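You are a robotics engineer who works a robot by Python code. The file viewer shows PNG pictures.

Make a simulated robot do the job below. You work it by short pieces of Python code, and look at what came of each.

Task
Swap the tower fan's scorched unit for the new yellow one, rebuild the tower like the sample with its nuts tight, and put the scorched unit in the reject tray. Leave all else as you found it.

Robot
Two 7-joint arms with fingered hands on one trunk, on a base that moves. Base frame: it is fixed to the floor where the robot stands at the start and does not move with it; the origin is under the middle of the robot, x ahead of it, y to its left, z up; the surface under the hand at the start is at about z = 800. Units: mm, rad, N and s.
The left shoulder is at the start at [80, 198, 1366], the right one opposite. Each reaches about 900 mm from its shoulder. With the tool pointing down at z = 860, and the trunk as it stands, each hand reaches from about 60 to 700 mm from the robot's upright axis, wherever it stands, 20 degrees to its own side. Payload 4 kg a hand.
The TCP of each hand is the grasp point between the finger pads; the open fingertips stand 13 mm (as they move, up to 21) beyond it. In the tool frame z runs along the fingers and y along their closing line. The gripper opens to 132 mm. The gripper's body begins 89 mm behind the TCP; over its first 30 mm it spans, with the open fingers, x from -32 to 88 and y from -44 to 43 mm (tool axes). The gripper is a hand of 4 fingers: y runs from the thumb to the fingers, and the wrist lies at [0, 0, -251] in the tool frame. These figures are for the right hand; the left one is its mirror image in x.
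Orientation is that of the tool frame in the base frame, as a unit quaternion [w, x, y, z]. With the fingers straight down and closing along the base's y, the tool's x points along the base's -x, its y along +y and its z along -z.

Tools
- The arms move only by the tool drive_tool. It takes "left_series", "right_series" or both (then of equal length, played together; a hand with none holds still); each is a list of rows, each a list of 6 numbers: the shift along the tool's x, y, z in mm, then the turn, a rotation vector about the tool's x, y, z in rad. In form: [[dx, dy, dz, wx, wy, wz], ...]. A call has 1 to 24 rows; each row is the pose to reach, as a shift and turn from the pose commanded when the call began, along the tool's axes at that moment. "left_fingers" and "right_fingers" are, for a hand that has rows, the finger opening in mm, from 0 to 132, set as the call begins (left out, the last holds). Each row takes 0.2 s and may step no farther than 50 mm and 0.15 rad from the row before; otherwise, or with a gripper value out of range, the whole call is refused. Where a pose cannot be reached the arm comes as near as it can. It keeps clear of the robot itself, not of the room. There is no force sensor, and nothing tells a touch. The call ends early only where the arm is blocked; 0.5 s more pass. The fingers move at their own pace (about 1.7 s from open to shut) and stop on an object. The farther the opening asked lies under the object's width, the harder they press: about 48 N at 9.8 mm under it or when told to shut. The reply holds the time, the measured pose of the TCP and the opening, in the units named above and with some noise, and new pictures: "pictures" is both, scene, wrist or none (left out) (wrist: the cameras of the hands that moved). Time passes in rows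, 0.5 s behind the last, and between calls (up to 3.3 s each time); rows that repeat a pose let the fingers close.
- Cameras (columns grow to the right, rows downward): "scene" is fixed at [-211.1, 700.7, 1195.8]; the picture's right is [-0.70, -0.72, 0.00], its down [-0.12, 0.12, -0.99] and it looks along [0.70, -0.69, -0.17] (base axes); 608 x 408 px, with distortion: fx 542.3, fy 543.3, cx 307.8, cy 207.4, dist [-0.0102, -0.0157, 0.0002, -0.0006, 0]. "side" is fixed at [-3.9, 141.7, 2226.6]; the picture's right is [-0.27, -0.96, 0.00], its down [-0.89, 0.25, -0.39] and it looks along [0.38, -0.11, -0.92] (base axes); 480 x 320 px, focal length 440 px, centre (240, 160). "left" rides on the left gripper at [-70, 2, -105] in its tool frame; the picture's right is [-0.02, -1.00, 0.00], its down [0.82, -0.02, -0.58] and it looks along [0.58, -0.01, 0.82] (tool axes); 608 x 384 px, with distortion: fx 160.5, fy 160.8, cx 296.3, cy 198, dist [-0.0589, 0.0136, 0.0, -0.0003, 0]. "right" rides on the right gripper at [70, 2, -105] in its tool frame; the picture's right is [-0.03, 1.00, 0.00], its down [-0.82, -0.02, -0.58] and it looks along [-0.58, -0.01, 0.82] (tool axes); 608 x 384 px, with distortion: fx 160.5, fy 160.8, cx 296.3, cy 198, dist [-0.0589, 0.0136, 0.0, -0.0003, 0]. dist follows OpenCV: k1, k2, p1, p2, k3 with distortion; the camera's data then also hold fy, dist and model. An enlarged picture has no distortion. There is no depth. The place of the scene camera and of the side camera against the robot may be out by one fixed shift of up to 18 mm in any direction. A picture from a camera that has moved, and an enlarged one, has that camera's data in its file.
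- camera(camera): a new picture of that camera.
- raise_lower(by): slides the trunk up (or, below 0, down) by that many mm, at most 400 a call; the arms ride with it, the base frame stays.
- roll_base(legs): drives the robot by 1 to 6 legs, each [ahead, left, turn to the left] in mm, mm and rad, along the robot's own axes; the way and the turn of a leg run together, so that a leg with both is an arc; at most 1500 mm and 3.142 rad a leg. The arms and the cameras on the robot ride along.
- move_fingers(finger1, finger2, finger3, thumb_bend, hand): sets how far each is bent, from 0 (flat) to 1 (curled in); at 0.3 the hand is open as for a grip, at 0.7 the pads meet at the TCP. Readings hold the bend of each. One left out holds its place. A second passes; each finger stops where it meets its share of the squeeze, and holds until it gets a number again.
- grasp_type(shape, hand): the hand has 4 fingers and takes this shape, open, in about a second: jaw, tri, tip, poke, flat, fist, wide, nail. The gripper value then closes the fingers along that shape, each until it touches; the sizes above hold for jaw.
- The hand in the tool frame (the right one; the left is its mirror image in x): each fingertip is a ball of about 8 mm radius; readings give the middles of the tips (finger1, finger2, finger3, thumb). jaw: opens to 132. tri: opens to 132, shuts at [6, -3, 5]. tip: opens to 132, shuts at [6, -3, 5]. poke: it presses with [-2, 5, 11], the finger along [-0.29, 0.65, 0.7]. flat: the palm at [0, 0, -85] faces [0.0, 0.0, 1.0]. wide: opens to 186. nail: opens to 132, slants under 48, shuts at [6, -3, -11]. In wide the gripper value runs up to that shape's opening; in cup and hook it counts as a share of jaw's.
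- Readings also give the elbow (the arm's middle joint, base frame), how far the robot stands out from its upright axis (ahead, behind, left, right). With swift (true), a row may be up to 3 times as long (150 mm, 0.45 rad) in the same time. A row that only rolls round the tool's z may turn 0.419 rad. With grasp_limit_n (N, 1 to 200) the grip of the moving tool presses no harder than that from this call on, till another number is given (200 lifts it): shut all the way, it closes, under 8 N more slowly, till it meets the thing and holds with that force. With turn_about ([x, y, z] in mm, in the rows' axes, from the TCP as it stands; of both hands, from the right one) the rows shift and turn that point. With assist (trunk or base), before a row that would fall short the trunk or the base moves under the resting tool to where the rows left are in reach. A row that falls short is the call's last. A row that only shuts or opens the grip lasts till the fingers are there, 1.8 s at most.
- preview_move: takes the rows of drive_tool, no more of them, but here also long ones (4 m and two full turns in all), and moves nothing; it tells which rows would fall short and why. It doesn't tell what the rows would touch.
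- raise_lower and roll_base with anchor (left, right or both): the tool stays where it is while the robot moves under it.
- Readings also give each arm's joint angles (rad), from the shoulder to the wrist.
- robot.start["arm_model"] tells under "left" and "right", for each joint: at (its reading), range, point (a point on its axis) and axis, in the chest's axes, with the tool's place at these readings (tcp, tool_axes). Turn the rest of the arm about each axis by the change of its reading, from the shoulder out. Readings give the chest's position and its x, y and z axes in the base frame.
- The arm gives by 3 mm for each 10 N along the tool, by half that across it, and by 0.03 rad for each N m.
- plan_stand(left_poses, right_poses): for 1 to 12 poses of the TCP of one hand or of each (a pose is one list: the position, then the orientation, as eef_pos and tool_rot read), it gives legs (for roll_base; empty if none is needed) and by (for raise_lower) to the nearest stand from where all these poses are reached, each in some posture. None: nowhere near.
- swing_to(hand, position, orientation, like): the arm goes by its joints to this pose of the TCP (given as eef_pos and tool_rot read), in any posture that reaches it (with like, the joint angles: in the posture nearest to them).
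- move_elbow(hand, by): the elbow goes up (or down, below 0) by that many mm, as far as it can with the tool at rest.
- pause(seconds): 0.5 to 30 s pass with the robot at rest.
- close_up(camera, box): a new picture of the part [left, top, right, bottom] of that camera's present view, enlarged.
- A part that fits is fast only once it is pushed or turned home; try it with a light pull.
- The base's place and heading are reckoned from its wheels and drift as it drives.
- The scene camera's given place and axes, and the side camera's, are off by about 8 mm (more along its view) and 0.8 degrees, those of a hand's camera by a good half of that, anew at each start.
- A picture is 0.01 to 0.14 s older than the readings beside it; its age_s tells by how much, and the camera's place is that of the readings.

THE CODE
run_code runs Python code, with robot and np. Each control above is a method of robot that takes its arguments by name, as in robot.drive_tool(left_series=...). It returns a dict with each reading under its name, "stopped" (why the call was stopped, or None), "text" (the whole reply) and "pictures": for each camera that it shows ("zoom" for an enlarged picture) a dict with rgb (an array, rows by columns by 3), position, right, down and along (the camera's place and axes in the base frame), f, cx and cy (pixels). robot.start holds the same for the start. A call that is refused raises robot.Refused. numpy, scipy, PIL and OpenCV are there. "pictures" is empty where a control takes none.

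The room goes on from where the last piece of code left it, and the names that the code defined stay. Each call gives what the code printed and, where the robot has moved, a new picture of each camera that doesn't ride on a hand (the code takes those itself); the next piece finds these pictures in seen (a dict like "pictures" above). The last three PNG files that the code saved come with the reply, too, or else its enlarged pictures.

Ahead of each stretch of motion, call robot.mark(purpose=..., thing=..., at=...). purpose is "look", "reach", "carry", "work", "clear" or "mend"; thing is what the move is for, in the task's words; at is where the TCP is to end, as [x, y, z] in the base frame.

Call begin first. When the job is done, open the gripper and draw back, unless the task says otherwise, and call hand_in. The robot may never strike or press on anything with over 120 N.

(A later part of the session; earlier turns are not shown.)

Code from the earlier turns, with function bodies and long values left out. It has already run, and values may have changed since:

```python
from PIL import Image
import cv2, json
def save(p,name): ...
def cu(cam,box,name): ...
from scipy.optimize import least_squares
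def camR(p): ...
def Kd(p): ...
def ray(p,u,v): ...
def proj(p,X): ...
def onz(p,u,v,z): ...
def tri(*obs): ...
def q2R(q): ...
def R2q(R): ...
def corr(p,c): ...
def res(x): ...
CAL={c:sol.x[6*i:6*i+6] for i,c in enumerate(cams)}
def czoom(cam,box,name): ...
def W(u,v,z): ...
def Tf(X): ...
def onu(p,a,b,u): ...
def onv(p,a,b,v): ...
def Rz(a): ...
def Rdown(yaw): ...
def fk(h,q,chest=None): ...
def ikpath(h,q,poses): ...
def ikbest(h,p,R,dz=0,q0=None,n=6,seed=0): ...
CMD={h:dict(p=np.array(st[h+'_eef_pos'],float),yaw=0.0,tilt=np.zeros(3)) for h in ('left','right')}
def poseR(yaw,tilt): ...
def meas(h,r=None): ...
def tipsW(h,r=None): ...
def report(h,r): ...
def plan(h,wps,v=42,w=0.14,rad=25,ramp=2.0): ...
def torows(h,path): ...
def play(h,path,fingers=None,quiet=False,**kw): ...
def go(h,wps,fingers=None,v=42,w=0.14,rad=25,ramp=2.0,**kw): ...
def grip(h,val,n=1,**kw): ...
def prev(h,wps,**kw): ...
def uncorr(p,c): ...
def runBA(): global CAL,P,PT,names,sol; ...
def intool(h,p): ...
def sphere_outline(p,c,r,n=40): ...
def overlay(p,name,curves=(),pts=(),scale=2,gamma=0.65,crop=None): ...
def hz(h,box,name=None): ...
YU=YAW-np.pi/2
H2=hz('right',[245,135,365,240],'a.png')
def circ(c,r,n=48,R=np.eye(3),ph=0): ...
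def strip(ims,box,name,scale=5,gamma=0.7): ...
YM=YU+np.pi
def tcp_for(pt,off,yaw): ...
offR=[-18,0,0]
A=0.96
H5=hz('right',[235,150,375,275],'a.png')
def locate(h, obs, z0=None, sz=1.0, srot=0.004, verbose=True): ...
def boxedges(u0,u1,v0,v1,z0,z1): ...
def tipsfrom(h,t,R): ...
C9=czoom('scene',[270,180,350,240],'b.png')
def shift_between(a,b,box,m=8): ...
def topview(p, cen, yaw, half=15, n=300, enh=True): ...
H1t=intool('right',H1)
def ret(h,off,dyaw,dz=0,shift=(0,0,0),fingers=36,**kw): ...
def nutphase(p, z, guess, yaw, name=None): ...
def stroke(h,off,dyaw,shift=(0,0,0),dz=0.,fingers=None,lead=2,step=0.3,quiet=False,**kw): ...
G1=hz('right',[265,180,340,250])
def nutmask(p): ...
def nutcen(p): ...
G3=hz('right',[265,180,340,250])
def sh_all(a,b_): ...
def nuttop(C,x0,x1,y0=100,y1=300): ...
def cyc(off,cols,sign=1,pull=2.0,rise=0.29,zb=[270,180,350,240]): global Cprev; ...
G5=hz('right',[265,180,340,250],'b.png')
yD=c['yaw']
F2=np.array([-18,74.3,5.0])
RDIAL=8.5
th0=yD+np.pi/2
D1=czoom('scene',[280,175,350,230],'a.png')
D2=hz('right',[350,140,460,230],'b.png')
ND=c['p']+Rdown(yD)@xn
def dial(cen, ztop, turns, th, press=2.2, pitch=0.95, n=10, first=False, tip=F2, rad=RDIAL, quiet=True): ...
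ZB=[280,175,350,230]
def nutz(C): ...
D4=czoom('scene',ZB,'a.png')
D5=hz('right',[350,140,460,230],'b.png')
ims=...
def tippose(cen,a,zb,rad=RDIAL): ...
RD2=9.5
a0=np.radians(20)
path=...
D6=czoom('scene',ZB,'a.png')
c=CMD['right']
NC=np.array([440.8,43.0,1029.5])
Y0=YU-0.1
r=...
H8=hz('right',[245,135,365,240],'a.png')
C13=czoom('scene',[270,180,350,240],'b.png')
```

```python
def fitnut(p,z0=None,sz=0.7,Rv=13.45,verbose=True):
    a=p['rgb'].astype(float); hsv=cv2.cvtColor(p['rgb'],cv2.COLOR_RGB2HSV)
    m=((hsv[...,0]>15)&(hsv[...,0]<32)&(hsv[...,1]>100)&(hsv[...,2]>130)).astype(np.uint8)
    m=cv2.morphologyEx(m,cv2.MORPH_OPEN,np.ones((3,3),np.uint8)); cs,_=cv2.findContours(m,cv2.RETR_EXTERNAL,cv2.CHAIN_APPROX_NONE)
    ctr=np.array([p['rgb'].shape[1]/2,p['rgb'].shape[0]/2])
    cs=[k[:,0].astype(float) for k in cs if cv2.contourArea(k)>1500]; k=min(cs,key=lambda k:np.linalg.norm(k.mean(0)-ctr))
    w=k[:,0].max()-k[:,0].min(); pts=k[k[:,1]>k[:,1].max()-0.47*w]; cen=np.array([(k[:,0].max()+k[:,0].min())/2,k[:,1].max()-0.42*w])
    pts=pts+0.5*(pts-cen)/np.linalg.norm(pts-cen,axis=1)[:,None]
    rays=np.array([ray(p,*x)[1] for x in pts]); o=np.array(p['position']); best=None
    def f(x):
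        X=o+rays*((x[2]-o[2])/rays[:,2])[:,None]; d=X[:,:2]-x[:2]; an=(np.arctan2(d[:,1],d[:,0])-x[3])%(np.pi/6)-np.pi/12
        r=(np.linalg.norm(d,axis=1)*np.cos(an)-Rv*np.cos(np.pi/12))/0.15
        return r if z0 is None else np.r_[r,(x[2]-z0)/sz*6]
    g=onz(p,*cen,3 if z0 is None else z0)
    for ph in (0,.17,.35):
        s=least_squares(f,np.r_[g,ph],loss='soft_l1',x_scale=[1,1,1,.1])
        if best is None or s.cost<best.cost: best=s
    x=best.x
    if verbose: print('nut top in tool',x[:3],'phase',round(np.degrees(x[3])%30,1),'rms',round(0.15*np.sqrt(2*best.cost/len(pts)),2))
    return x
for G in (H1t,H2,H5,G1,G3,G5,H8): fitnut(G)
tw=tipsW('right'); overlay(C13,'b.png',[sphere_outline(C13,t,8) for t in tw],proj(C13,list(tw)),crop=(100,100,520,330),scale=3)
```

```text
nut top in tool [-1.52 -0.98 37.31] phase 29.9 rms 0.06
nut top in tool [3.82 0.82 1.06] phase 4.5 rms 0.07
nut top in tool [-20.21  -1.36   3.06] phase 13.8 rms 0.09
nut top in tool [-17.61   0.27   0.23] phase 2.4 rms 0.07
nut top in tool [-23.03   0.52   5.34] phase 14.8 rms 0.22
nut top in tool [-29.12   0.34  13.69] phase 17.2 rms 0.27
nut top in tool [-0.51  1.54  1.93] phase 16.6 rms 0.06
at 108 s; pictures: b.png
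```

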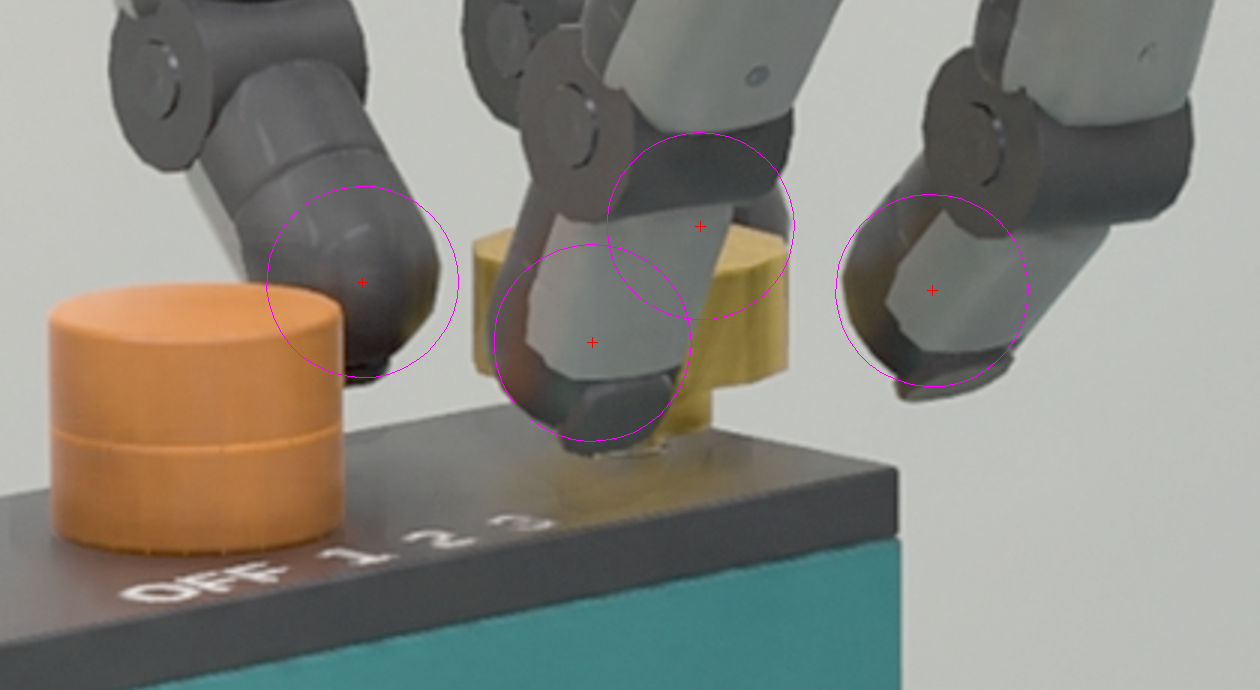

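```python
robot.mark(purpose='work',thing='right nut',at=list(NC+[0,0,2]))
r=stroke('right',[0,0,0],0.1+np.radians(42),shift=(-0.8,1.6,-0.6),dz=0.3,fingers=2,lead=3,step=0.2)
H9=hz('right',[245,105,375,240],'a.png'); C14=czoom('scene',[270,180,350,240],'b.png')
p=czoom('left',[500,200,608,268],'c.png')
```

```text
right t=110.7 stop=None pos [ 440.4   41.7 1031.1] T[  -0.69  -46.49 1031.1 ] err [-1.86 -0.26  0.7 ] roterr(mrad) [-1.8   0.86  3.02] yaw -0.89 grip 1.2 q [-0.59 -0.17  1.17  0.93  2.14  2.52  2.05] chest z 1432.9
   tips [[17.9, 3.4, 3.7], [-16.4, 4.2, 3.4], [-18.1, -2.2, 2.2], [19.0, -3.2, 1.8]] bend [0.72, 0.72, 0.73, 0.73]
at 111 s; pictures: scene, side, a.png, b.png, c.png
```

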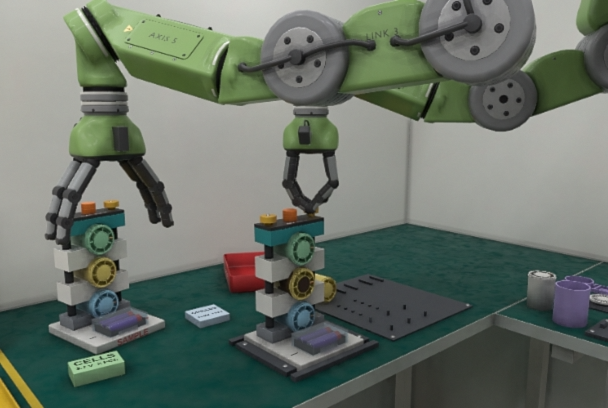

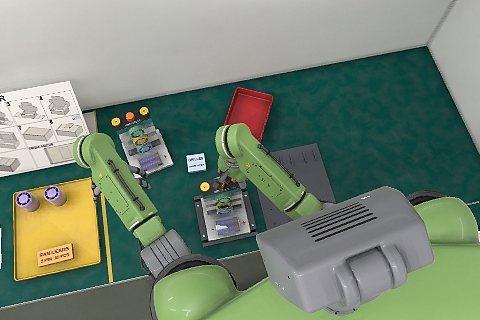

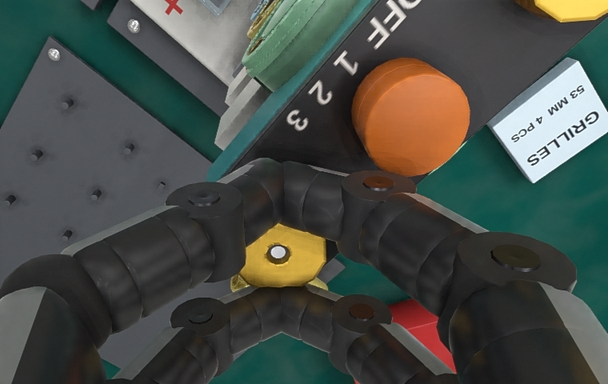

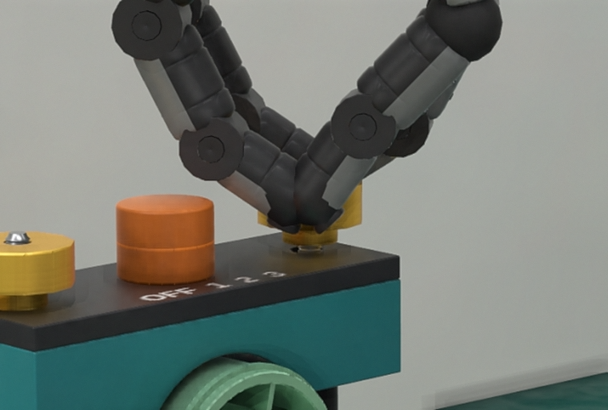

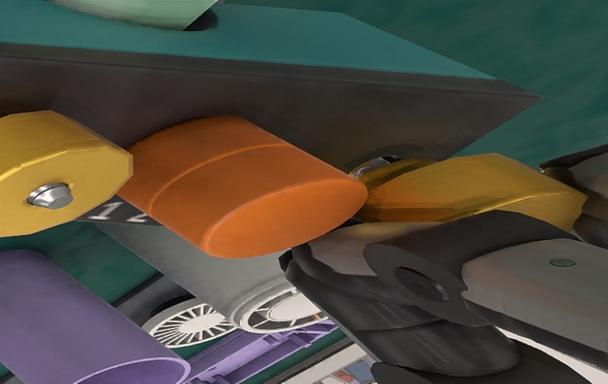

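```python
print(nuttop(C13,357,361),nuttop(C14,357,361))
r=stroke('right',[0,0,0],YU+4.95-CMD['right']['yaw'],shift=(0,0,2.5),dz=0.8,lead=1,step=0.38)
H10=hz('right',[245,135,365,240],'a.png'); C15=czoom('scene',[270,180,350,240],'b.png')
strip([C13,C14,C15],(245,160,375,270),'c.png',scale=3)
```

```text
178.74891774891773 184.27056277056278
right t=114.0 stop=None pos [ 440.7   42.5 1030.2] T[  -0.44  -45.67 1030.2 ] err [-1.56  0.54  1.5 ] roterr(mrad) [-3.98 -0.37  2.7 ] yaw 3.33 grip 1.5 q [-0.59 -0.27  1.54  0.55  2.3   2.29 -2.01] chest z 1418.7
   tips [[17.9, 3.4, 3.7], [-18.4, 2.8, 1.7], [-18.1, -2.2, 2.2], [18.8, -2.3, 1.9]] bend [0.72, 0.73, 0.73, 0.72]
at 114 s; pictures: scene, side, a.png, b.png, c.png
```

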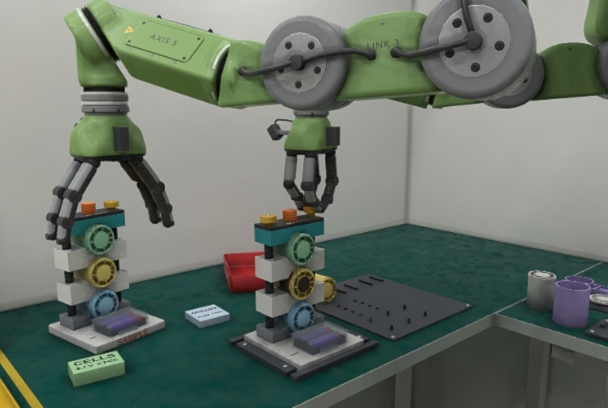

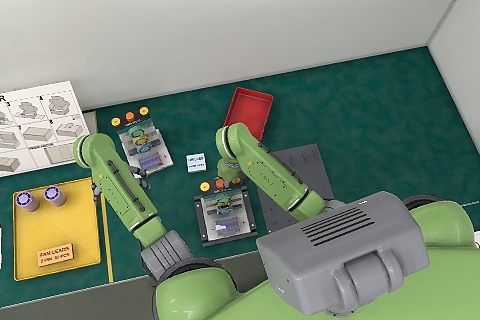

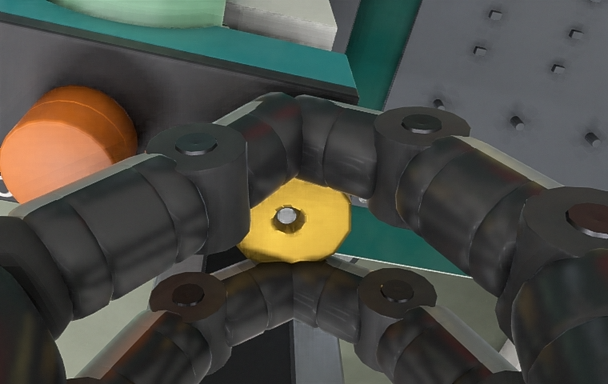

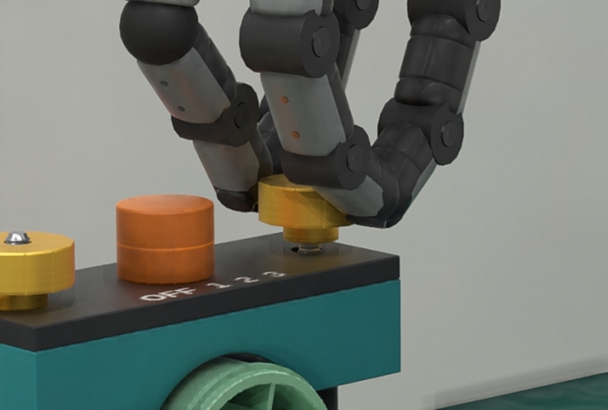

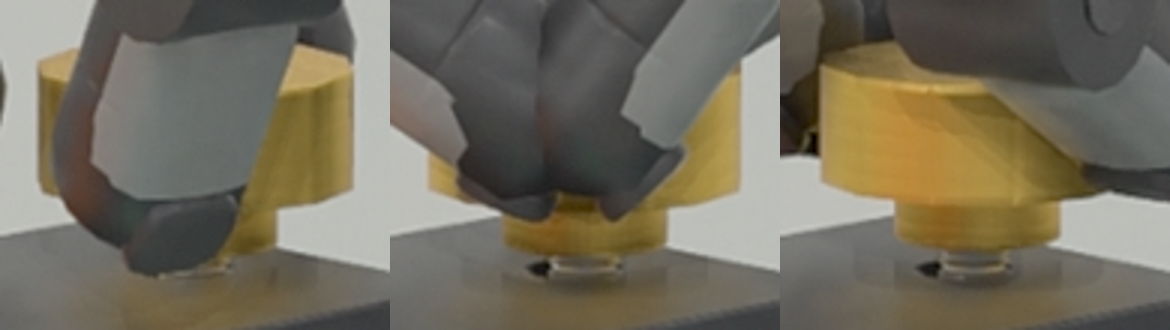

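```python
YS,YE=YU-0.1,YU+4.95
def windback(xy,z,y1,lift=15,fingers=18):
    c=CMD['right']; y0=c['yaw']; n=13; s=np.r_[0,0.01,np.linspace(0.06,0.94,n-1),0.99,1.0]
    zz=np.r_[c['p'][2]+1,c['p'][2]+lift*.55,np.full(n-1,z+lift),z+lift*.4,z]; zz[-3]=z+lift*.9
    path=[np.r_[c['p'][:2]+(np.array(xy)-c['p'][:2])*k,zk,y0+(y1-y0)*k,0,0,0] for k,zk in zip(s,zz)]
    return play('right',path,fingers=fingers,swift=True,quiet=True)
XY=CMD['right']['p'][:2].copy(); ZN=1028.0
ZB0=[270,180,350,240]; Cprev=C15; print(nuttop(C15,262,268))
def longcyc(cols,pull=1.2,zb=ZB0):
    global ZN,Cprev
    windback(XY,ZN,YS)
    H=hz('right',[245,135,365,240]); x=fitnut(H)
    r=stroke('right',[0,0,0],YE-YS,dz=0.8+pull,fingers=2,lead=2,step=0.39,quiet=True); ZN+=0.78
    C=czoom('scene',zb,'c.png'); d=(nuttop(Cprev,*cols)-nuttop(C,*cols))/3.85; Cprev=C
    print(r['clock'],'rise %.2f'%d,'top px %.1f'%nuttop(C,*cols),'tips',r['right_fingertips'],'err',meas('right')[0]-CMD['right']['p'],r['right_joint angles'][6]); return d
for i in range(2):
    d=longcyc((262,268))
    if d>1.3 or d<0.35: break
H10=hz('right',[245,135,365,240],'b.png')
strip([C15,Cprev],(245,150,375,270),'a.png',scale=4)
```

```text
182.15257352941177
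nut top in tool [ 0.45 -1.63  0.15] phase 3.3 rms 0.07
122.4 rise -0.10 top px 182.5 tips [[18.1, 5.5, 5.5], [-17.9, 2.9, 4.1], [-17.6, -3.5, 3.0], [19.9, 2.5, 0.6]] err [ 0.14 -1.96  1.8 ] -2.023
at 122 s; pictures: scene, side, c.png, b.png, a.png
```

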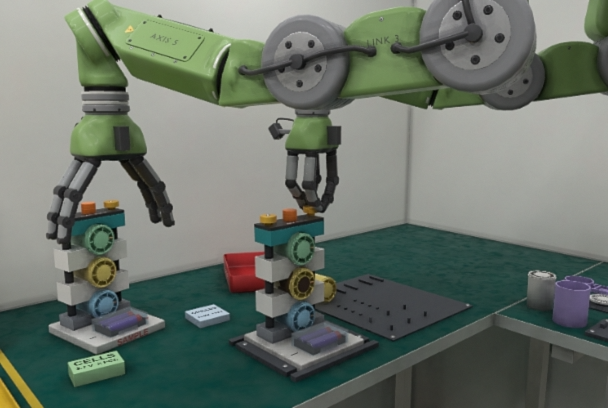

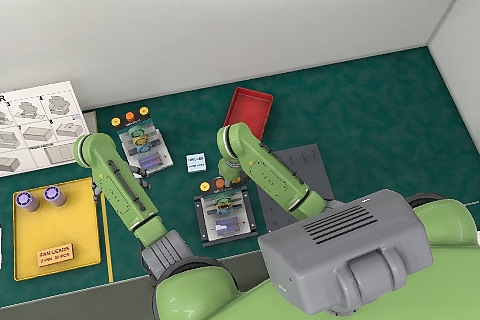

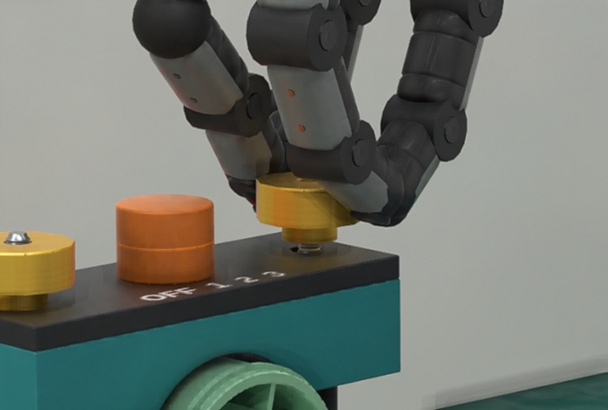

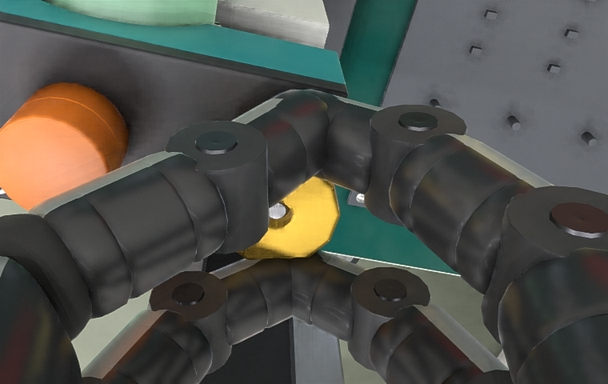

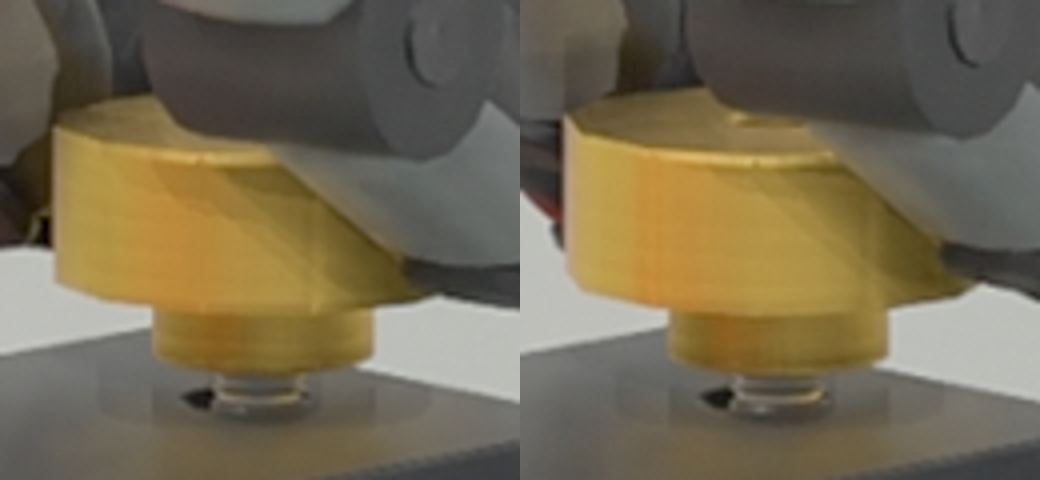

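```python
c=CMD['right']; y1=YM+0.5; NRc=np.array([442.0,42.6,1028.6]); tgt=tcp_for(NRc,offR,y1)
robot.mark(purpose='reach',thing='right nut',at=list(tgt))
path=plan('right',[(c['p']+[0,0,17],c['yaw']-0.1),(tgt+[0,0,18],y1+0.1),(tgt,y1)],v=10,w=0.28,rad=6,ramp=1.5)
path=np.vstack([np.r_[c['p'],c['yaw'],0,0,0],path])
r=play('right',path,fingers=34,swift=True)
H11=hz('right',[265,180,340,250],'a.png'); x=fitnut(H11); C16=czoom('scene',ZB0,'b.png')
```

```text
right t=125.4 stop=None pos [ 448.5   27.1 1030.1] T[   8.19  -60.63 1030.1 ] err [-1.26  0.74  1.5 ] roterr(mrad) [-2.94  6.59 -2.27] yaw 2.02 grip 35.0 q [-0.55 -0.2   1.26  0.86  2.16  2.5  -0.88] chest z 1424.9
   tips [[18.9, 25.2, 5.0], [-18.2, 25.3, 5.2], [-18.0, -24.8, 5.5], [17.3, -25.2, 4.9]] bend [0.6, 0.6, 0.59, 0.59]
nut top in tool [-18.46  -0.67   1.12] phase 23.6 rms 0.06
at 125 s; pictures: scene, side, a.png, b.png
```

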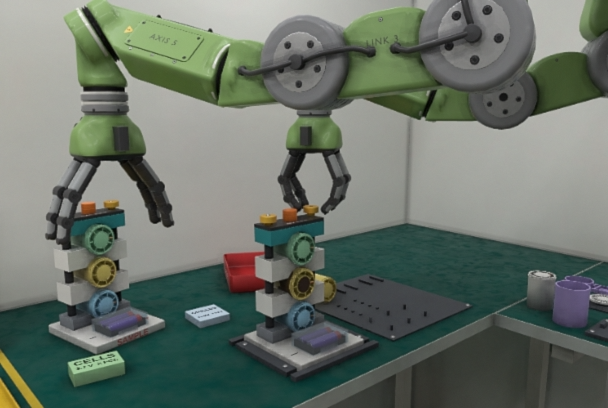

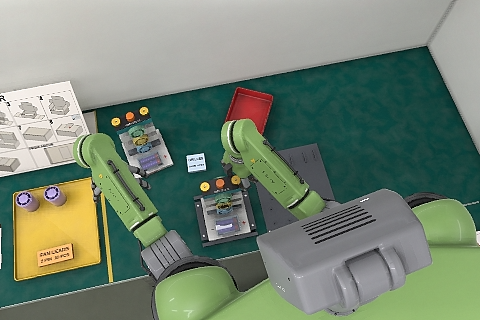

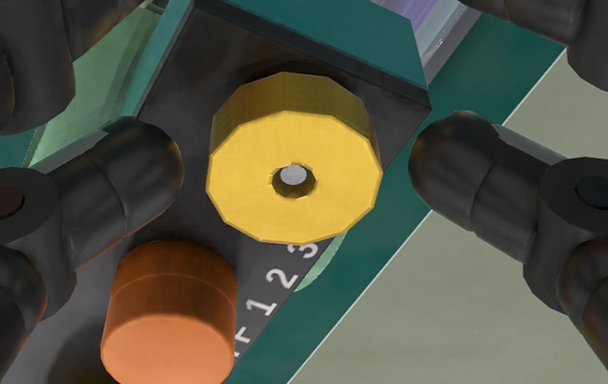

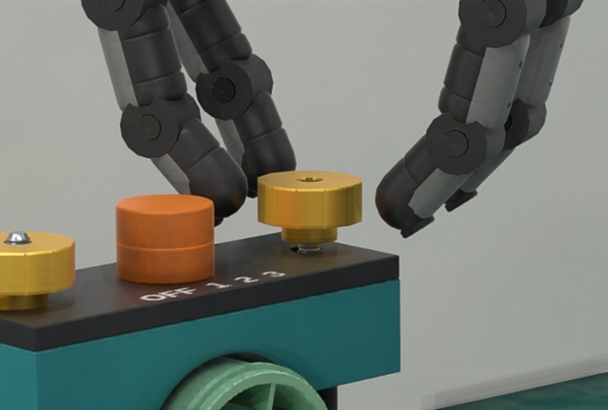

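```python
c=CMD['right']; p1=c['p']+Rdown(c['yaw'])@np.array([-0.6,-0.5,0.3])
robot.mark(purpose='carry',thing='right nut',at=list(p1+[0,0,4]))
P_=lambda p,y=None: np.r_[p,CMD['right']['yaw'] if y is None else y,0,0,0]
r=play('right',[P_(p1)]*3+[P_(p1+[0,0,1.5]),P_(p1+[0,0,4])],fingers=16,grasp_limit_n=25)
C17=czoom('scene',ZB0,'b.png'); H12=hz('right',[265,180,340,250],'a.png')
print((nuttop(C16,284,296)-nuttop(C17,284,296))/3.85, shift_between(C16,C17,(390,252,412,296),m=14))
```

```text
right t=127.7 stop=None pos [ 450.3   27.2 1033. ] T[   9.98  -60.43 1033.  ] err [0.34 0.08 0.7 ] roterr(mrad) [ 1.69 -1.07  3.25] yaw 2.02 grip 18.2 q [-0.55 -0.2   1.27  0.87  2.15  2.5  -0.89] chest z 1424.9
   tips [[17.5, 3.5, -0.2], [-18.0, 17.8, 4.4], [-18.3, -18.0, 5.1], [17.9, -8.8, 0.8]] bend [0.73, 0.64, 0.64, 0.66]
4.445816864295114 (array([0., 0.]), 1.0)
at 128 s; pictures: scene, side, b.png, a.png
```

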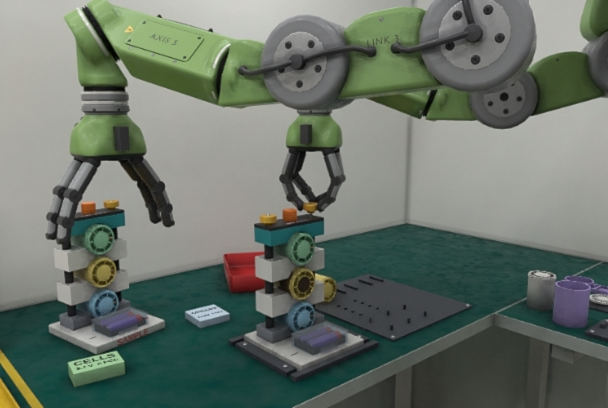

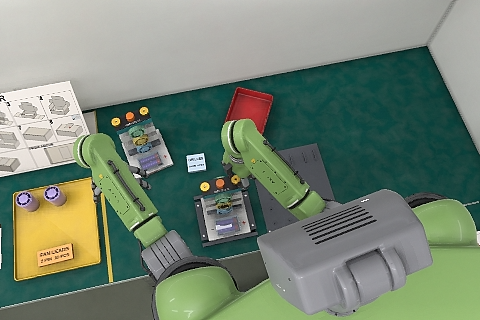

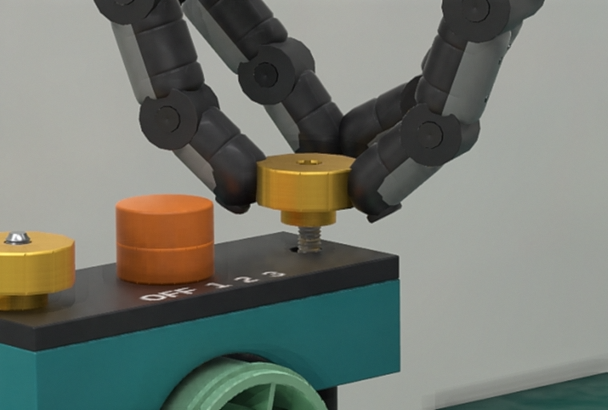

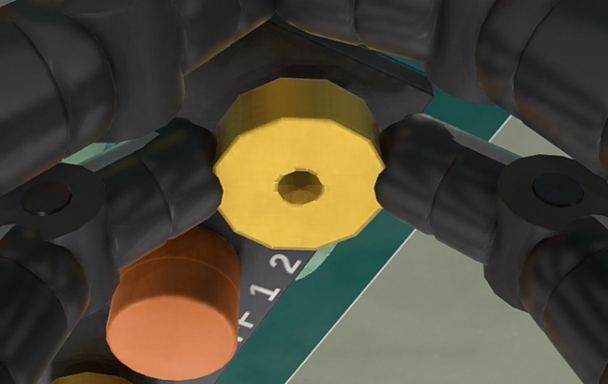

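```python
c=CMD['right']; NUT_R=np.array([400.,-268.,0]); tgt=tcp_for(NUT_R+[0,0,824],offR,YM)
robot.mark(purpose='carry',thing='right nut',at=list(tgt-[0,0,5]))
path=np.vstack([P_(c['p']+[0,0,4]),P_(c['p']+[0,0,11])]); c0=dict(c); CMD['right']=dict(c,p=c['p']+[0,0,11])
rest=plan('right',[(c['p']+[0,0,32],c['yaw']),(np.array([425,-110,1040.]),YM+0.25),(tgt+[0,0,60],YM),(tgt,YM)],v=44,rad=45); CMD['right']=c0
r=play('right',np.vstack([path,rest]))
print(proj(robot.start['pictures']['scene'],NUT_R+[0,0,812]))
u,v=proj(corr(robot.start['pictures']['scene'],CAL['S']),NUT_R+[0,0,815])[0]
E1=czoom('scene',[int(u-40),int(v-30),int(u+40),int(v+24)],'a.png'); E2=hz('right',[235,150,375,275],'b.png')
```

```text
right t=132.0 stop=None pos [ 396.2 -286.   827. ] T[ -27.11 -376.1   827.  ] err [-2.83 -0.03  3.  ] roterr(mrad) [-1.38  1.45  1.75] yaw 1.52 grip 16.7 q [ 0.28 -0.45  0.85  1.11  2.57  1.82 -0.8 ] chest z 1425.7
   tips [[18.1, 16.2, 4.4], [-18.3, 18.0, 6.7], [-17.5, -18.4, 5.5], [18.0, -16.2, 5.2]] bend [0.65, 0.64, 0.64, 0.65]
[[431.63 295.01]]
at 132 s; pictures: scene, side, a.png, b.png
```

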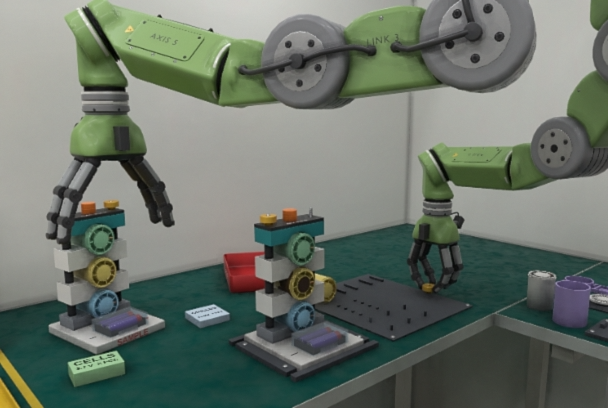

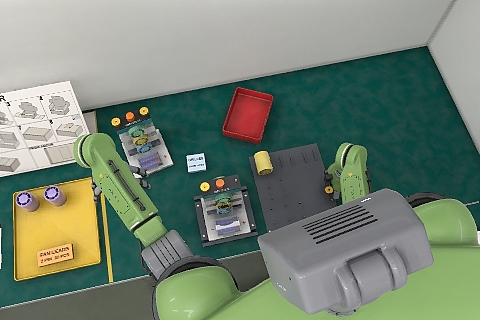

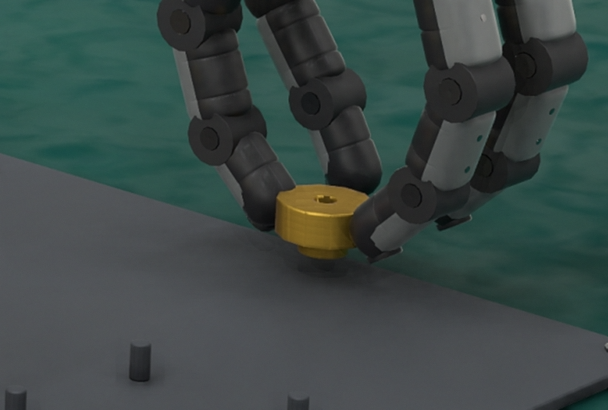

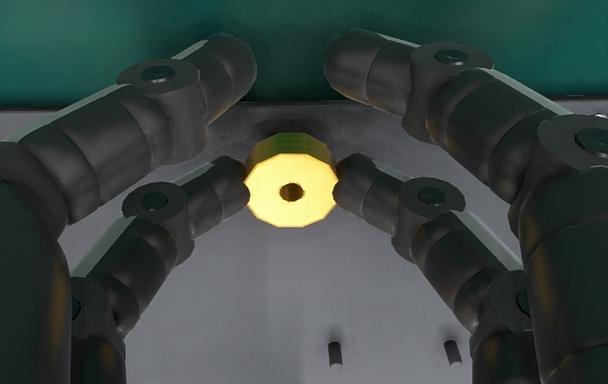

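```python
u,v=proj(corr(robot.start['pictures']['side'],CAL['D']),NUT_R+[0,0,822])[0]
E3=czoom('side',[int(u-20),int(v-14),int(u+20),int(v+14)],'c.png')
hsv=cv2.cvtColor(E3['rgb'],cv2.COLOR_RGB2HSV); m=((hsv[...,0]>15)&(hsv[...,0]<32)&(hsv[...,1]>100)&(hsv[...,2]>130)); ys,xs=np.nonzero(m); print(xs.mean(),ys.mean())
print(tri((E1,325,199),(E3,xs.mean(),ys.mean()-4)))
o,w=ray(E1,325,199); pm=meas('right')[0]+meas('right')[1]@np.array([-19,0,1.]); k=((pm-o)[:2]@w[:2])/(w[:2]@w[:2]); print(o+k*w,pm)
```

```text
252.39350249903882 168.479046520569
(array([ 398.41, -270.77,  824.54]), [0.6, 0.6])
[ 395.9  -267.84  825.72] [ 397.19 -267.03  825.97]
at 132 s; pictures: c.png
```

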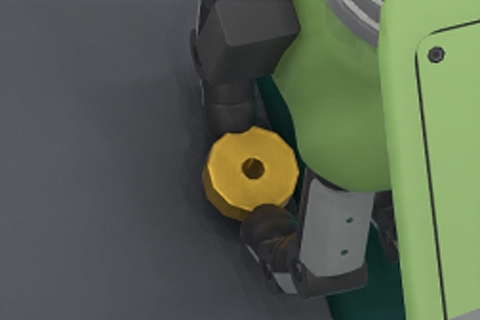

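```python
c=CMD['right']; r=go('right',[(c['p']-[0,0,7],None)],v=4,ramp=1)
E4=czoom('scene',[391,265,471,319],'c.png'); NUTR_TCP=dict(CMD['right'])
c=CMD['right']; robot.mark(purpose='clear',thing='right nut',at=list(c['p']+[0,0,30]))
play('right',[P_(c['p']),P_(c['p']),P_(c['p']+[0,0,6]),P_(c['p']+[0,0,25])],fingers=36,quiet=True)
E5=hz('right',[235,130,375,255]); 
offL=[18,0,0]; NLc=np.array([447.5,134.2,1025.5]); tgt=tcp_for(NLc,offL,YM-A)
robot.mark(purpose='reach',thing='left nut',at=list(tgt))
c=CMD['right']
r=go('right',[(c['p']+[0,10,90],YM),(np.array([430,-90,1066.]),YM-.4),(tgt+[0,0,40],YM-A),(tgt+[0,0,14],YM-A)],v=44,rad=50)
H13=hz('right',[245,100,365,200],'a.png'); x=fitnut(H13); C18=czoom('scene',[230,180,310,240],'b.png')
```

```text
right t=133.1 stop=None pos [ 399.1 -285.6  820.7] T[ -24.23 -375.54  820.7 ] err [0.07 0.37 3.7 ] roterr(mrad) [ 1.38 -1.45  1.75] yaw 1.52 grip 16.1 q [ 0.27 -0.43  0.83  1.09  2.58  1.8  -0.78] chest z 1426.3
   tips [[18.1, 16.2, 4.4], [-18.3, 18.0, 6.7], [-17.5, -18.4, 5.5], [18.0, -16.2, 5.2]] bend [0.65, 0.64, 0.64, 0.65]
right t=138.5 stop=None pos [ 462.6  146.  1041.9] T[  15.83   58.86 1041.9 ] err [-0.18  2.29  2.4 ] roterr(mrad) [ 0.    0.   -1.74] yaw 0.56 grip 36.2 q [-0.73  0.27  0.85  0.8   2.18  2.47  0.79] chest z 1429.3
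   tips [[17.8, 25.3, 4.8], [-17.6, 26.4, 5.0], [-17.5, -25.5, 4.7], [18.3, -25.8, 5.2]] bend [0.59, 0.59, 0.59, 0.59]
nut top in tool [18.68 -0.4  17.93] phase 4.7 rms 0.06
at 138 s; pictures: scene, side, c.png, a.png, b.png
```

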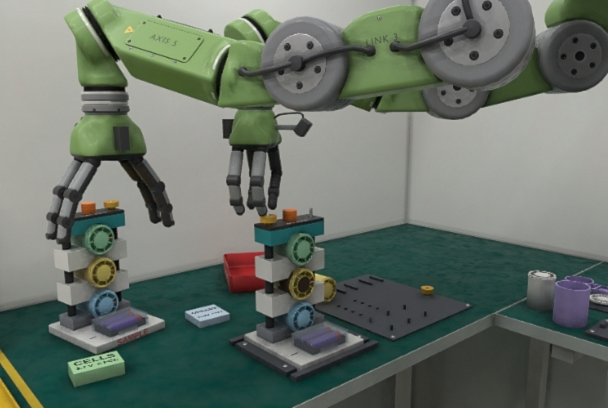

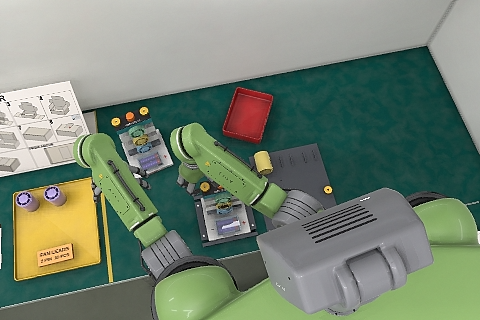

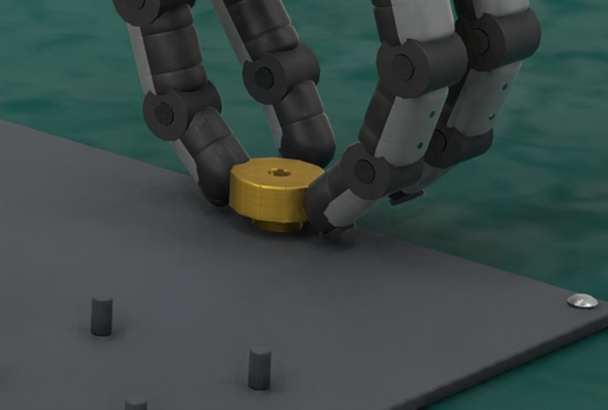

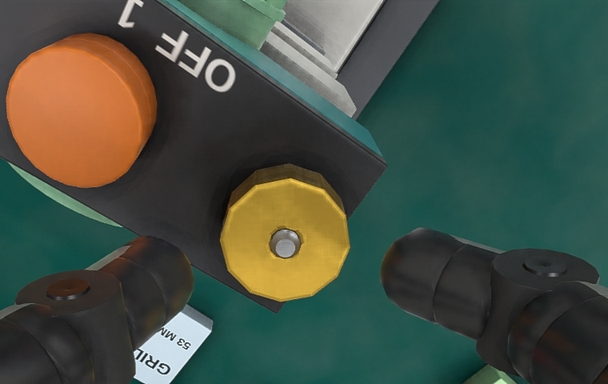

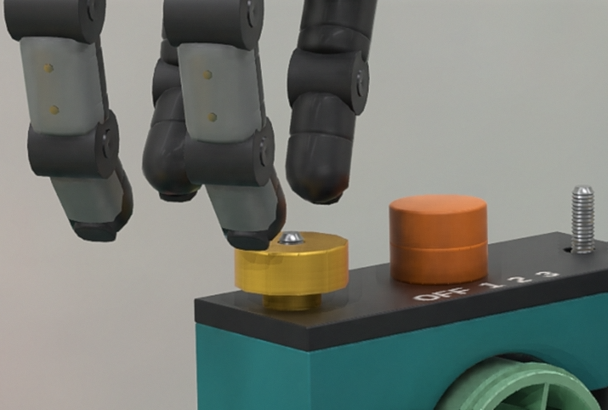

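```python
c=CMD['right']; p1=c['p']+Rdown(c['yaw'])@np.array([0.3,-0.4,16.0])
r=go('right',[(p1,None)],v=9,ramp=1)
H14=hz('right',[245,110,365,210],'a.png'); x=fitnut(H14)
robot.mark(purpose='work',thing='left nut',at=list(p1))
sh=np.array([x[0]-0.3-18,x[1],x[2]-1.7]); print(sh)
ZBL=[230,180,310,240]
r=stroke('right',offL,2*A,shift=np.clip(sh,-3,3),dz=0.2,fingers=16,lead=3,grasp_limit_n=40)
C19=czoom('scene',ZBL,'b.png'); H15=hz('right',[245,110,365,210],'c.png')
print(nuttop(C19,264,276),nuttop(C19,305,317),nuttop(C18,305,317))
```

```text
right t=140.0 stop=None pos [ 462.7  145.8 1024.3] T[  15.95   58.67 1024.3 ] err [-0.04  2.59  0.8 ] roterr(mrad) [ 0.    0.   -1.74] yaw 0.56 grip 36.2 q [-0.73  0.27  0.8   0.82  2.22  2.42  0.82] chest z 1429.3
   tips [[17.8, 25.3, 4.8], [-17.6, 26.4, 5.0], [-17.5, -25.5, 4.7], [18.3, -25.8, 5.2]] bend [0.59, 0.59, 0.59, 0.59]
nut top in tool [18.03  0.16  0.86] phase 4.8 rms 0.06
[-0.27  0.16 -0.84]
right t=143.3 stop=None pos [ 431.1  144.6 1025.6] T[ -15.54   55.76 1025.6 ] err [-2.34 -0.48  1.06] roterr(mrad) [0.65 1.89 4.96] yaw 2.48 grip 20.1 q [-0.77  0.08  1.14  0.59  2.32  2.27 -0.96] chest z 1432.6
   tips [[17.5, 17.3, 4.3], [-18.2, 5.1, 0.5], [-18.0, -6.2, 0.3], [18.6, -16.7, 4.0]] bend [0.64, 0.73, 0.72, 0.63]
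107.28571428571429 104.4090909090909 232.3125
at 143 s; pictures: scene, side, a.png, b.png, c.png
```

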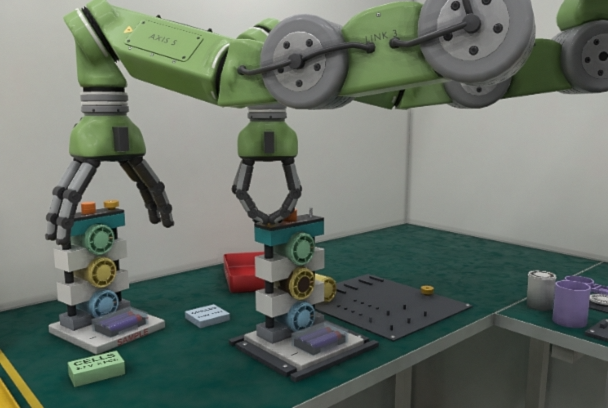

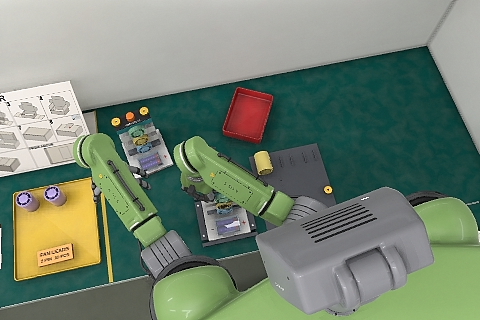

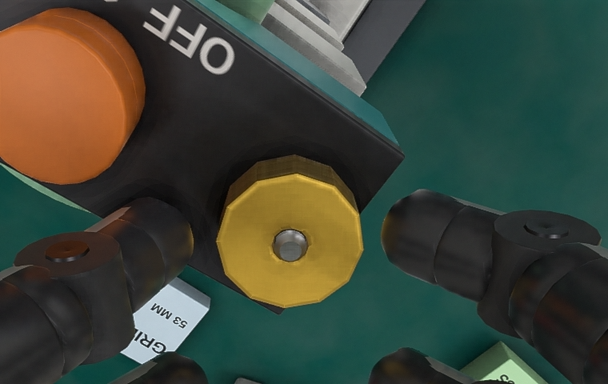

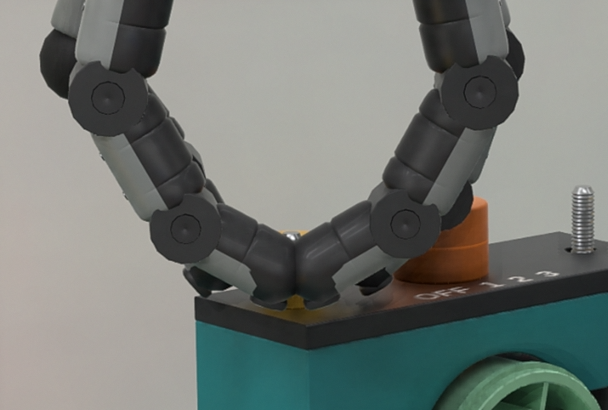

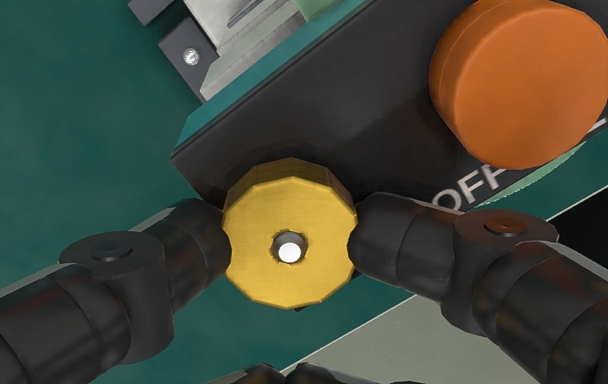

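```python
def nuttop2(C,x0,x1,y0,y1):
    a=C['rgb'][y0:y1,x0:x1].astype(float); yel=(a[...,0]-a[...,2]); out=[]
    for j in range(yel.shape[1]):
        col=yel[:,j]; i=int(np.argmax((col>70)&(np.r_[col[1:],0]>70)&(np.r_[col[3:],0,0,0]>70)))
        out.append(y0+i-1+np.clip((70-col[i-1])/(col[i]-col[i-1]+1e-6),0,1))
    return float(np.median(out))
print('right nut thread length',(nuttop(C9,284,296)-nuttop(C16,284,296))/3.85)
T0=nuttop2(C18,312,330,205,300); print(T0); RISE=0
for i in range(6):
    stroke('right',offL,-2*A,fingers=36,lead=1,step=0.36,quiet=True)
    C=czoom('scene',ZBL,'c.png'); RISE=(T0-nuttop2(C,312,330,205,300))/4.1
    H=hz('right',[245,110,365,210],'a.png'); x=fitnut(H,verbose=False)
    sh=np.array([x[0]-0.3-18,x[1],x[2]-1.5]); sh=np.where(abs(sh)>1.0,np.clip(sh*0.7,-2,2),0)
    r=stroke('right',offL,2*A,shift=sh,dz=0.27,fingers=16,lead=2,step=0.36,quiet=True)
    print(r['clock'],'rise before %.2f'%RISE,'nut',x[:3],'sh',sh,'tips',r['right_fingertips'][0],r['right_fingertips'][3])
H15=hz('right',[245,110,365,210],'b.png')
```

```text
right nut thread length 3.903054502433385
233.9223683737569
149.4 rise before -0.09 nut [17.08 -0.09  0.21] sh [-0.85  0.   -0.9 ] tips [16.8, 18.8, 5.2] [18.9, -16.6, 5.0]
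155.3 rise before 0.41 nut [18.55 -0.17  1.83] sh [0. 0. 0.] tips [17.4, 18.7, 4.0] [19.0, -16.9, 5.0]
161.1 rise before 0.78 nut [17.38  0.8   1.68] sh [0. 0. 0.] tips [17.8, 19.2, 4.4] [17.5, -17.9, 5.5]
167.0 rise before 0.79 nut [17.72 -0.43  1.73] sh [0. 0. 0.] tips [17.5, 18.4, 5.1] [19.8, -16.6, 5.3]
172.7 rise before 1.34 nut [17.49  0.    1.56] sh [0. 0. 0.] tips [18.6, 20.5, 5.8] [17.6, -18.7, 6.3]
177.4 rise before 1.20 nut [18.67  2.39  1.7 ] sh [0.   1.68 0.  ] tips [18.4, 19.3, 5.1] [17.8, -17.5, 5.3]
at 177 s; pictures: scene, side, c.png, a.png, b.png
```

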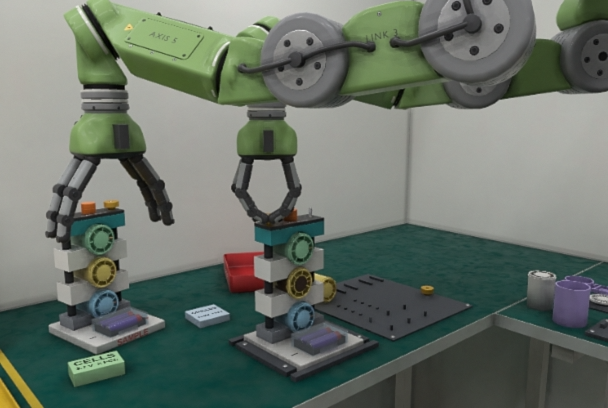

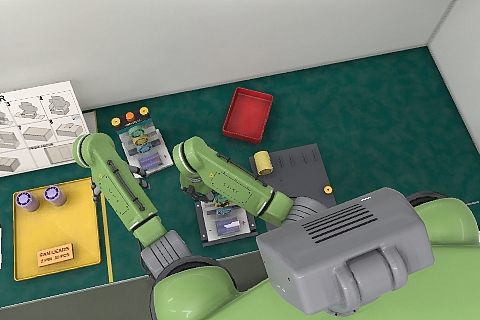

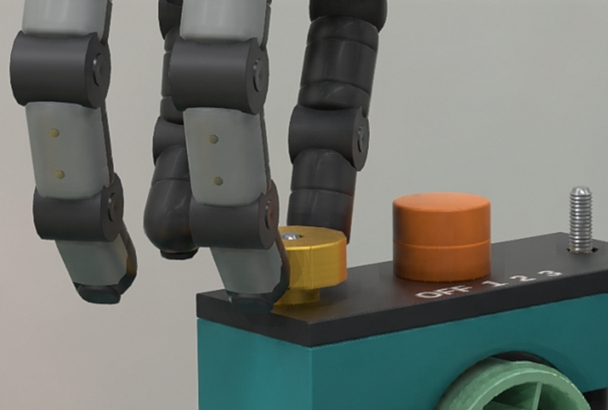

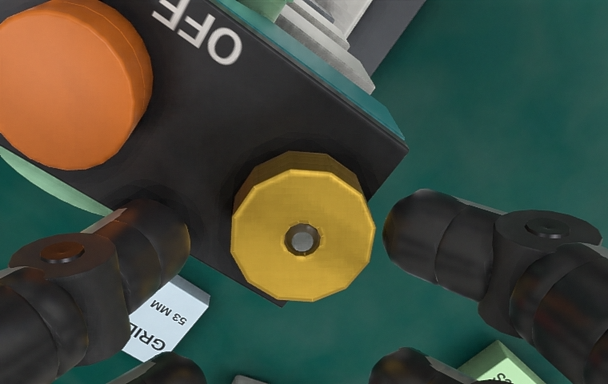

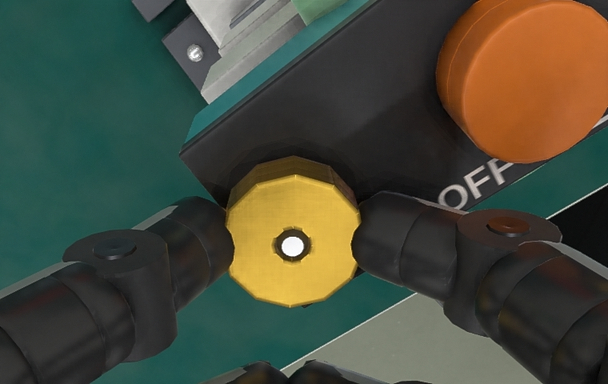

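```python
def lcycle(pull=0.0,sign=1,back=0.0):
    global RISE
    stroke('right',offL,-sign*2*A,dz=-back,fingers=36,lead=2,step=0.36,quiet=True)
    C=czoom('scene',ZBL,'c.png'); RISE=(T0-nuttop2(C,312,330,205,300))/4.1
    H=hz('right',[245,110,365,210],'a.png'); x=fitnut(H,verbose=False)
    sh=np.array([x[0]-0.3-18,x[1],x[2]-1.3]); sh=np.where(abs(sh)>1.2,np.clip(sh*0.7,-2,2),0)
    r=stroke('right',offL,sign*2*A,shift=sh,dz=0.27*sign+pull,fingers=16,lead=2,step=0.36,quiet=True)
    print(r['clock'],'rise before %.2f'%RISE,'rod',shift_between(C18,C,(566,180,600,215))[0],'nut',x[:3],'sh',sh,'tips',r['right_fingertips'][0],r['right_fingertips'][3])
for i in range(8):
    lcycle()
    if RISE>3.3: break
H15=hz('right',[245,110,365,210],'b.png')
```

```text
183.4 rise before 1.38 rod [-2.5  1. ] nut [18.44 -0.21  1.65] sh [0. 0. 0.] tips [18.2, 14.8, 3.9] [18.2, -16.1, 4.4]
189.4 rise before 1.83 rod [-2.67  1.  ] nut [18.37 -0.23  2.2 ] sh [0. 0. 0.] tips [17.6, 19.7, 5.2] [18.9, -17.1, 5.3]
195.5 rise before 2.07 rod [-2.67  1.  ] nut [18.08  0.82  2.49] sh [0. 0. 0.] tips [18.6, 18.7, 4.7] [18.0, -18.1, 5.1]
201.5 rise before 2.26 rod [-2.67  1.  ] nut [18.19 -0.45  2.46] sh [0. 0. 0.] tips [18.3, 17.5, 4.2] [18.7, -17.6, 3.9]
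207.5 rise before 2.56 rod [-2.67  1.  ] nut [18.23  0.13  2.57] sh [0.   0.   0.89] tips [17.6, 19.9, 6.0] [19.0, -17.5, 4.7]
213.6 rise before 2.97 rod [-2.67  1.  ] nut [17.53  0.54  1.16] sh [0. 0. 0.] tips [17.8, 19.0, 5.1] [19.4, -17.0, 5.1]
219.5 rise before 3.33 rod [-2.67  1.  ] nut [18.6  -1.11  1.72] sh [0. 0. 0.] tips [18.2, 18.6, 5.3] [18.4, -17.9, 6.1]
at 220 s; pictures: scene, side, c.png, a.png, b.png
```

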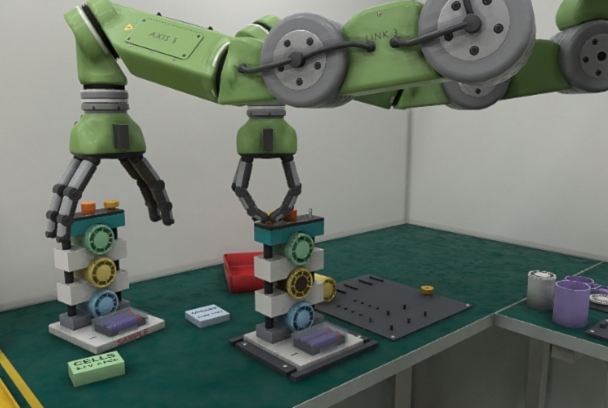

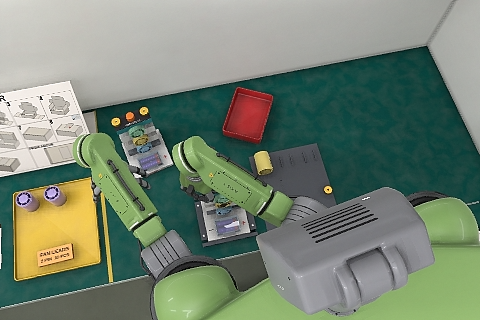

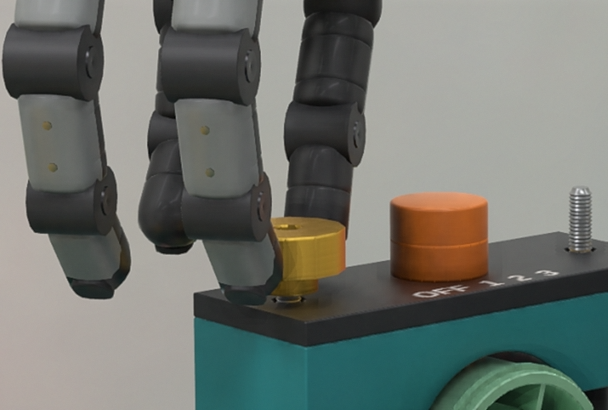

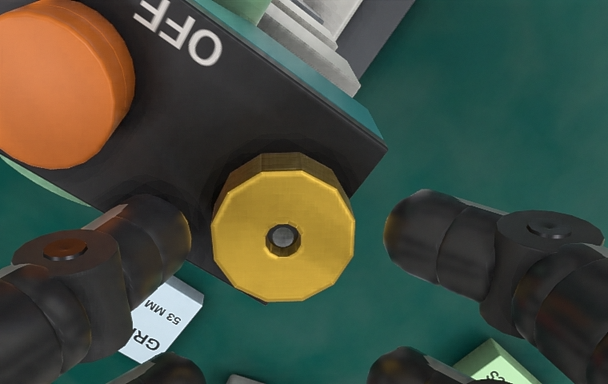

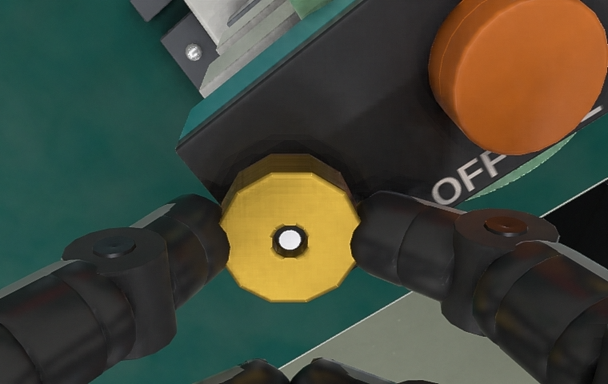

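```python
lcycle(pull=2.8)
H16=hz('right',[245,110,365,210],'b.png'); C20=czoom('scene',ZBL,'a.png'); p=czoom('left',[460,200,568,268],'c.png')
```

```text
225.6 rise before 3.66 rod [-2.67  1.  ] nut [18.27 -0.08  1.65] sh [0. 0. 0.] tips [17.6, 19.2, 4.9] [18.5, -17.9, 6.5]
at 226 s; pictures: scene, side, b.png, a.png, c.png
```

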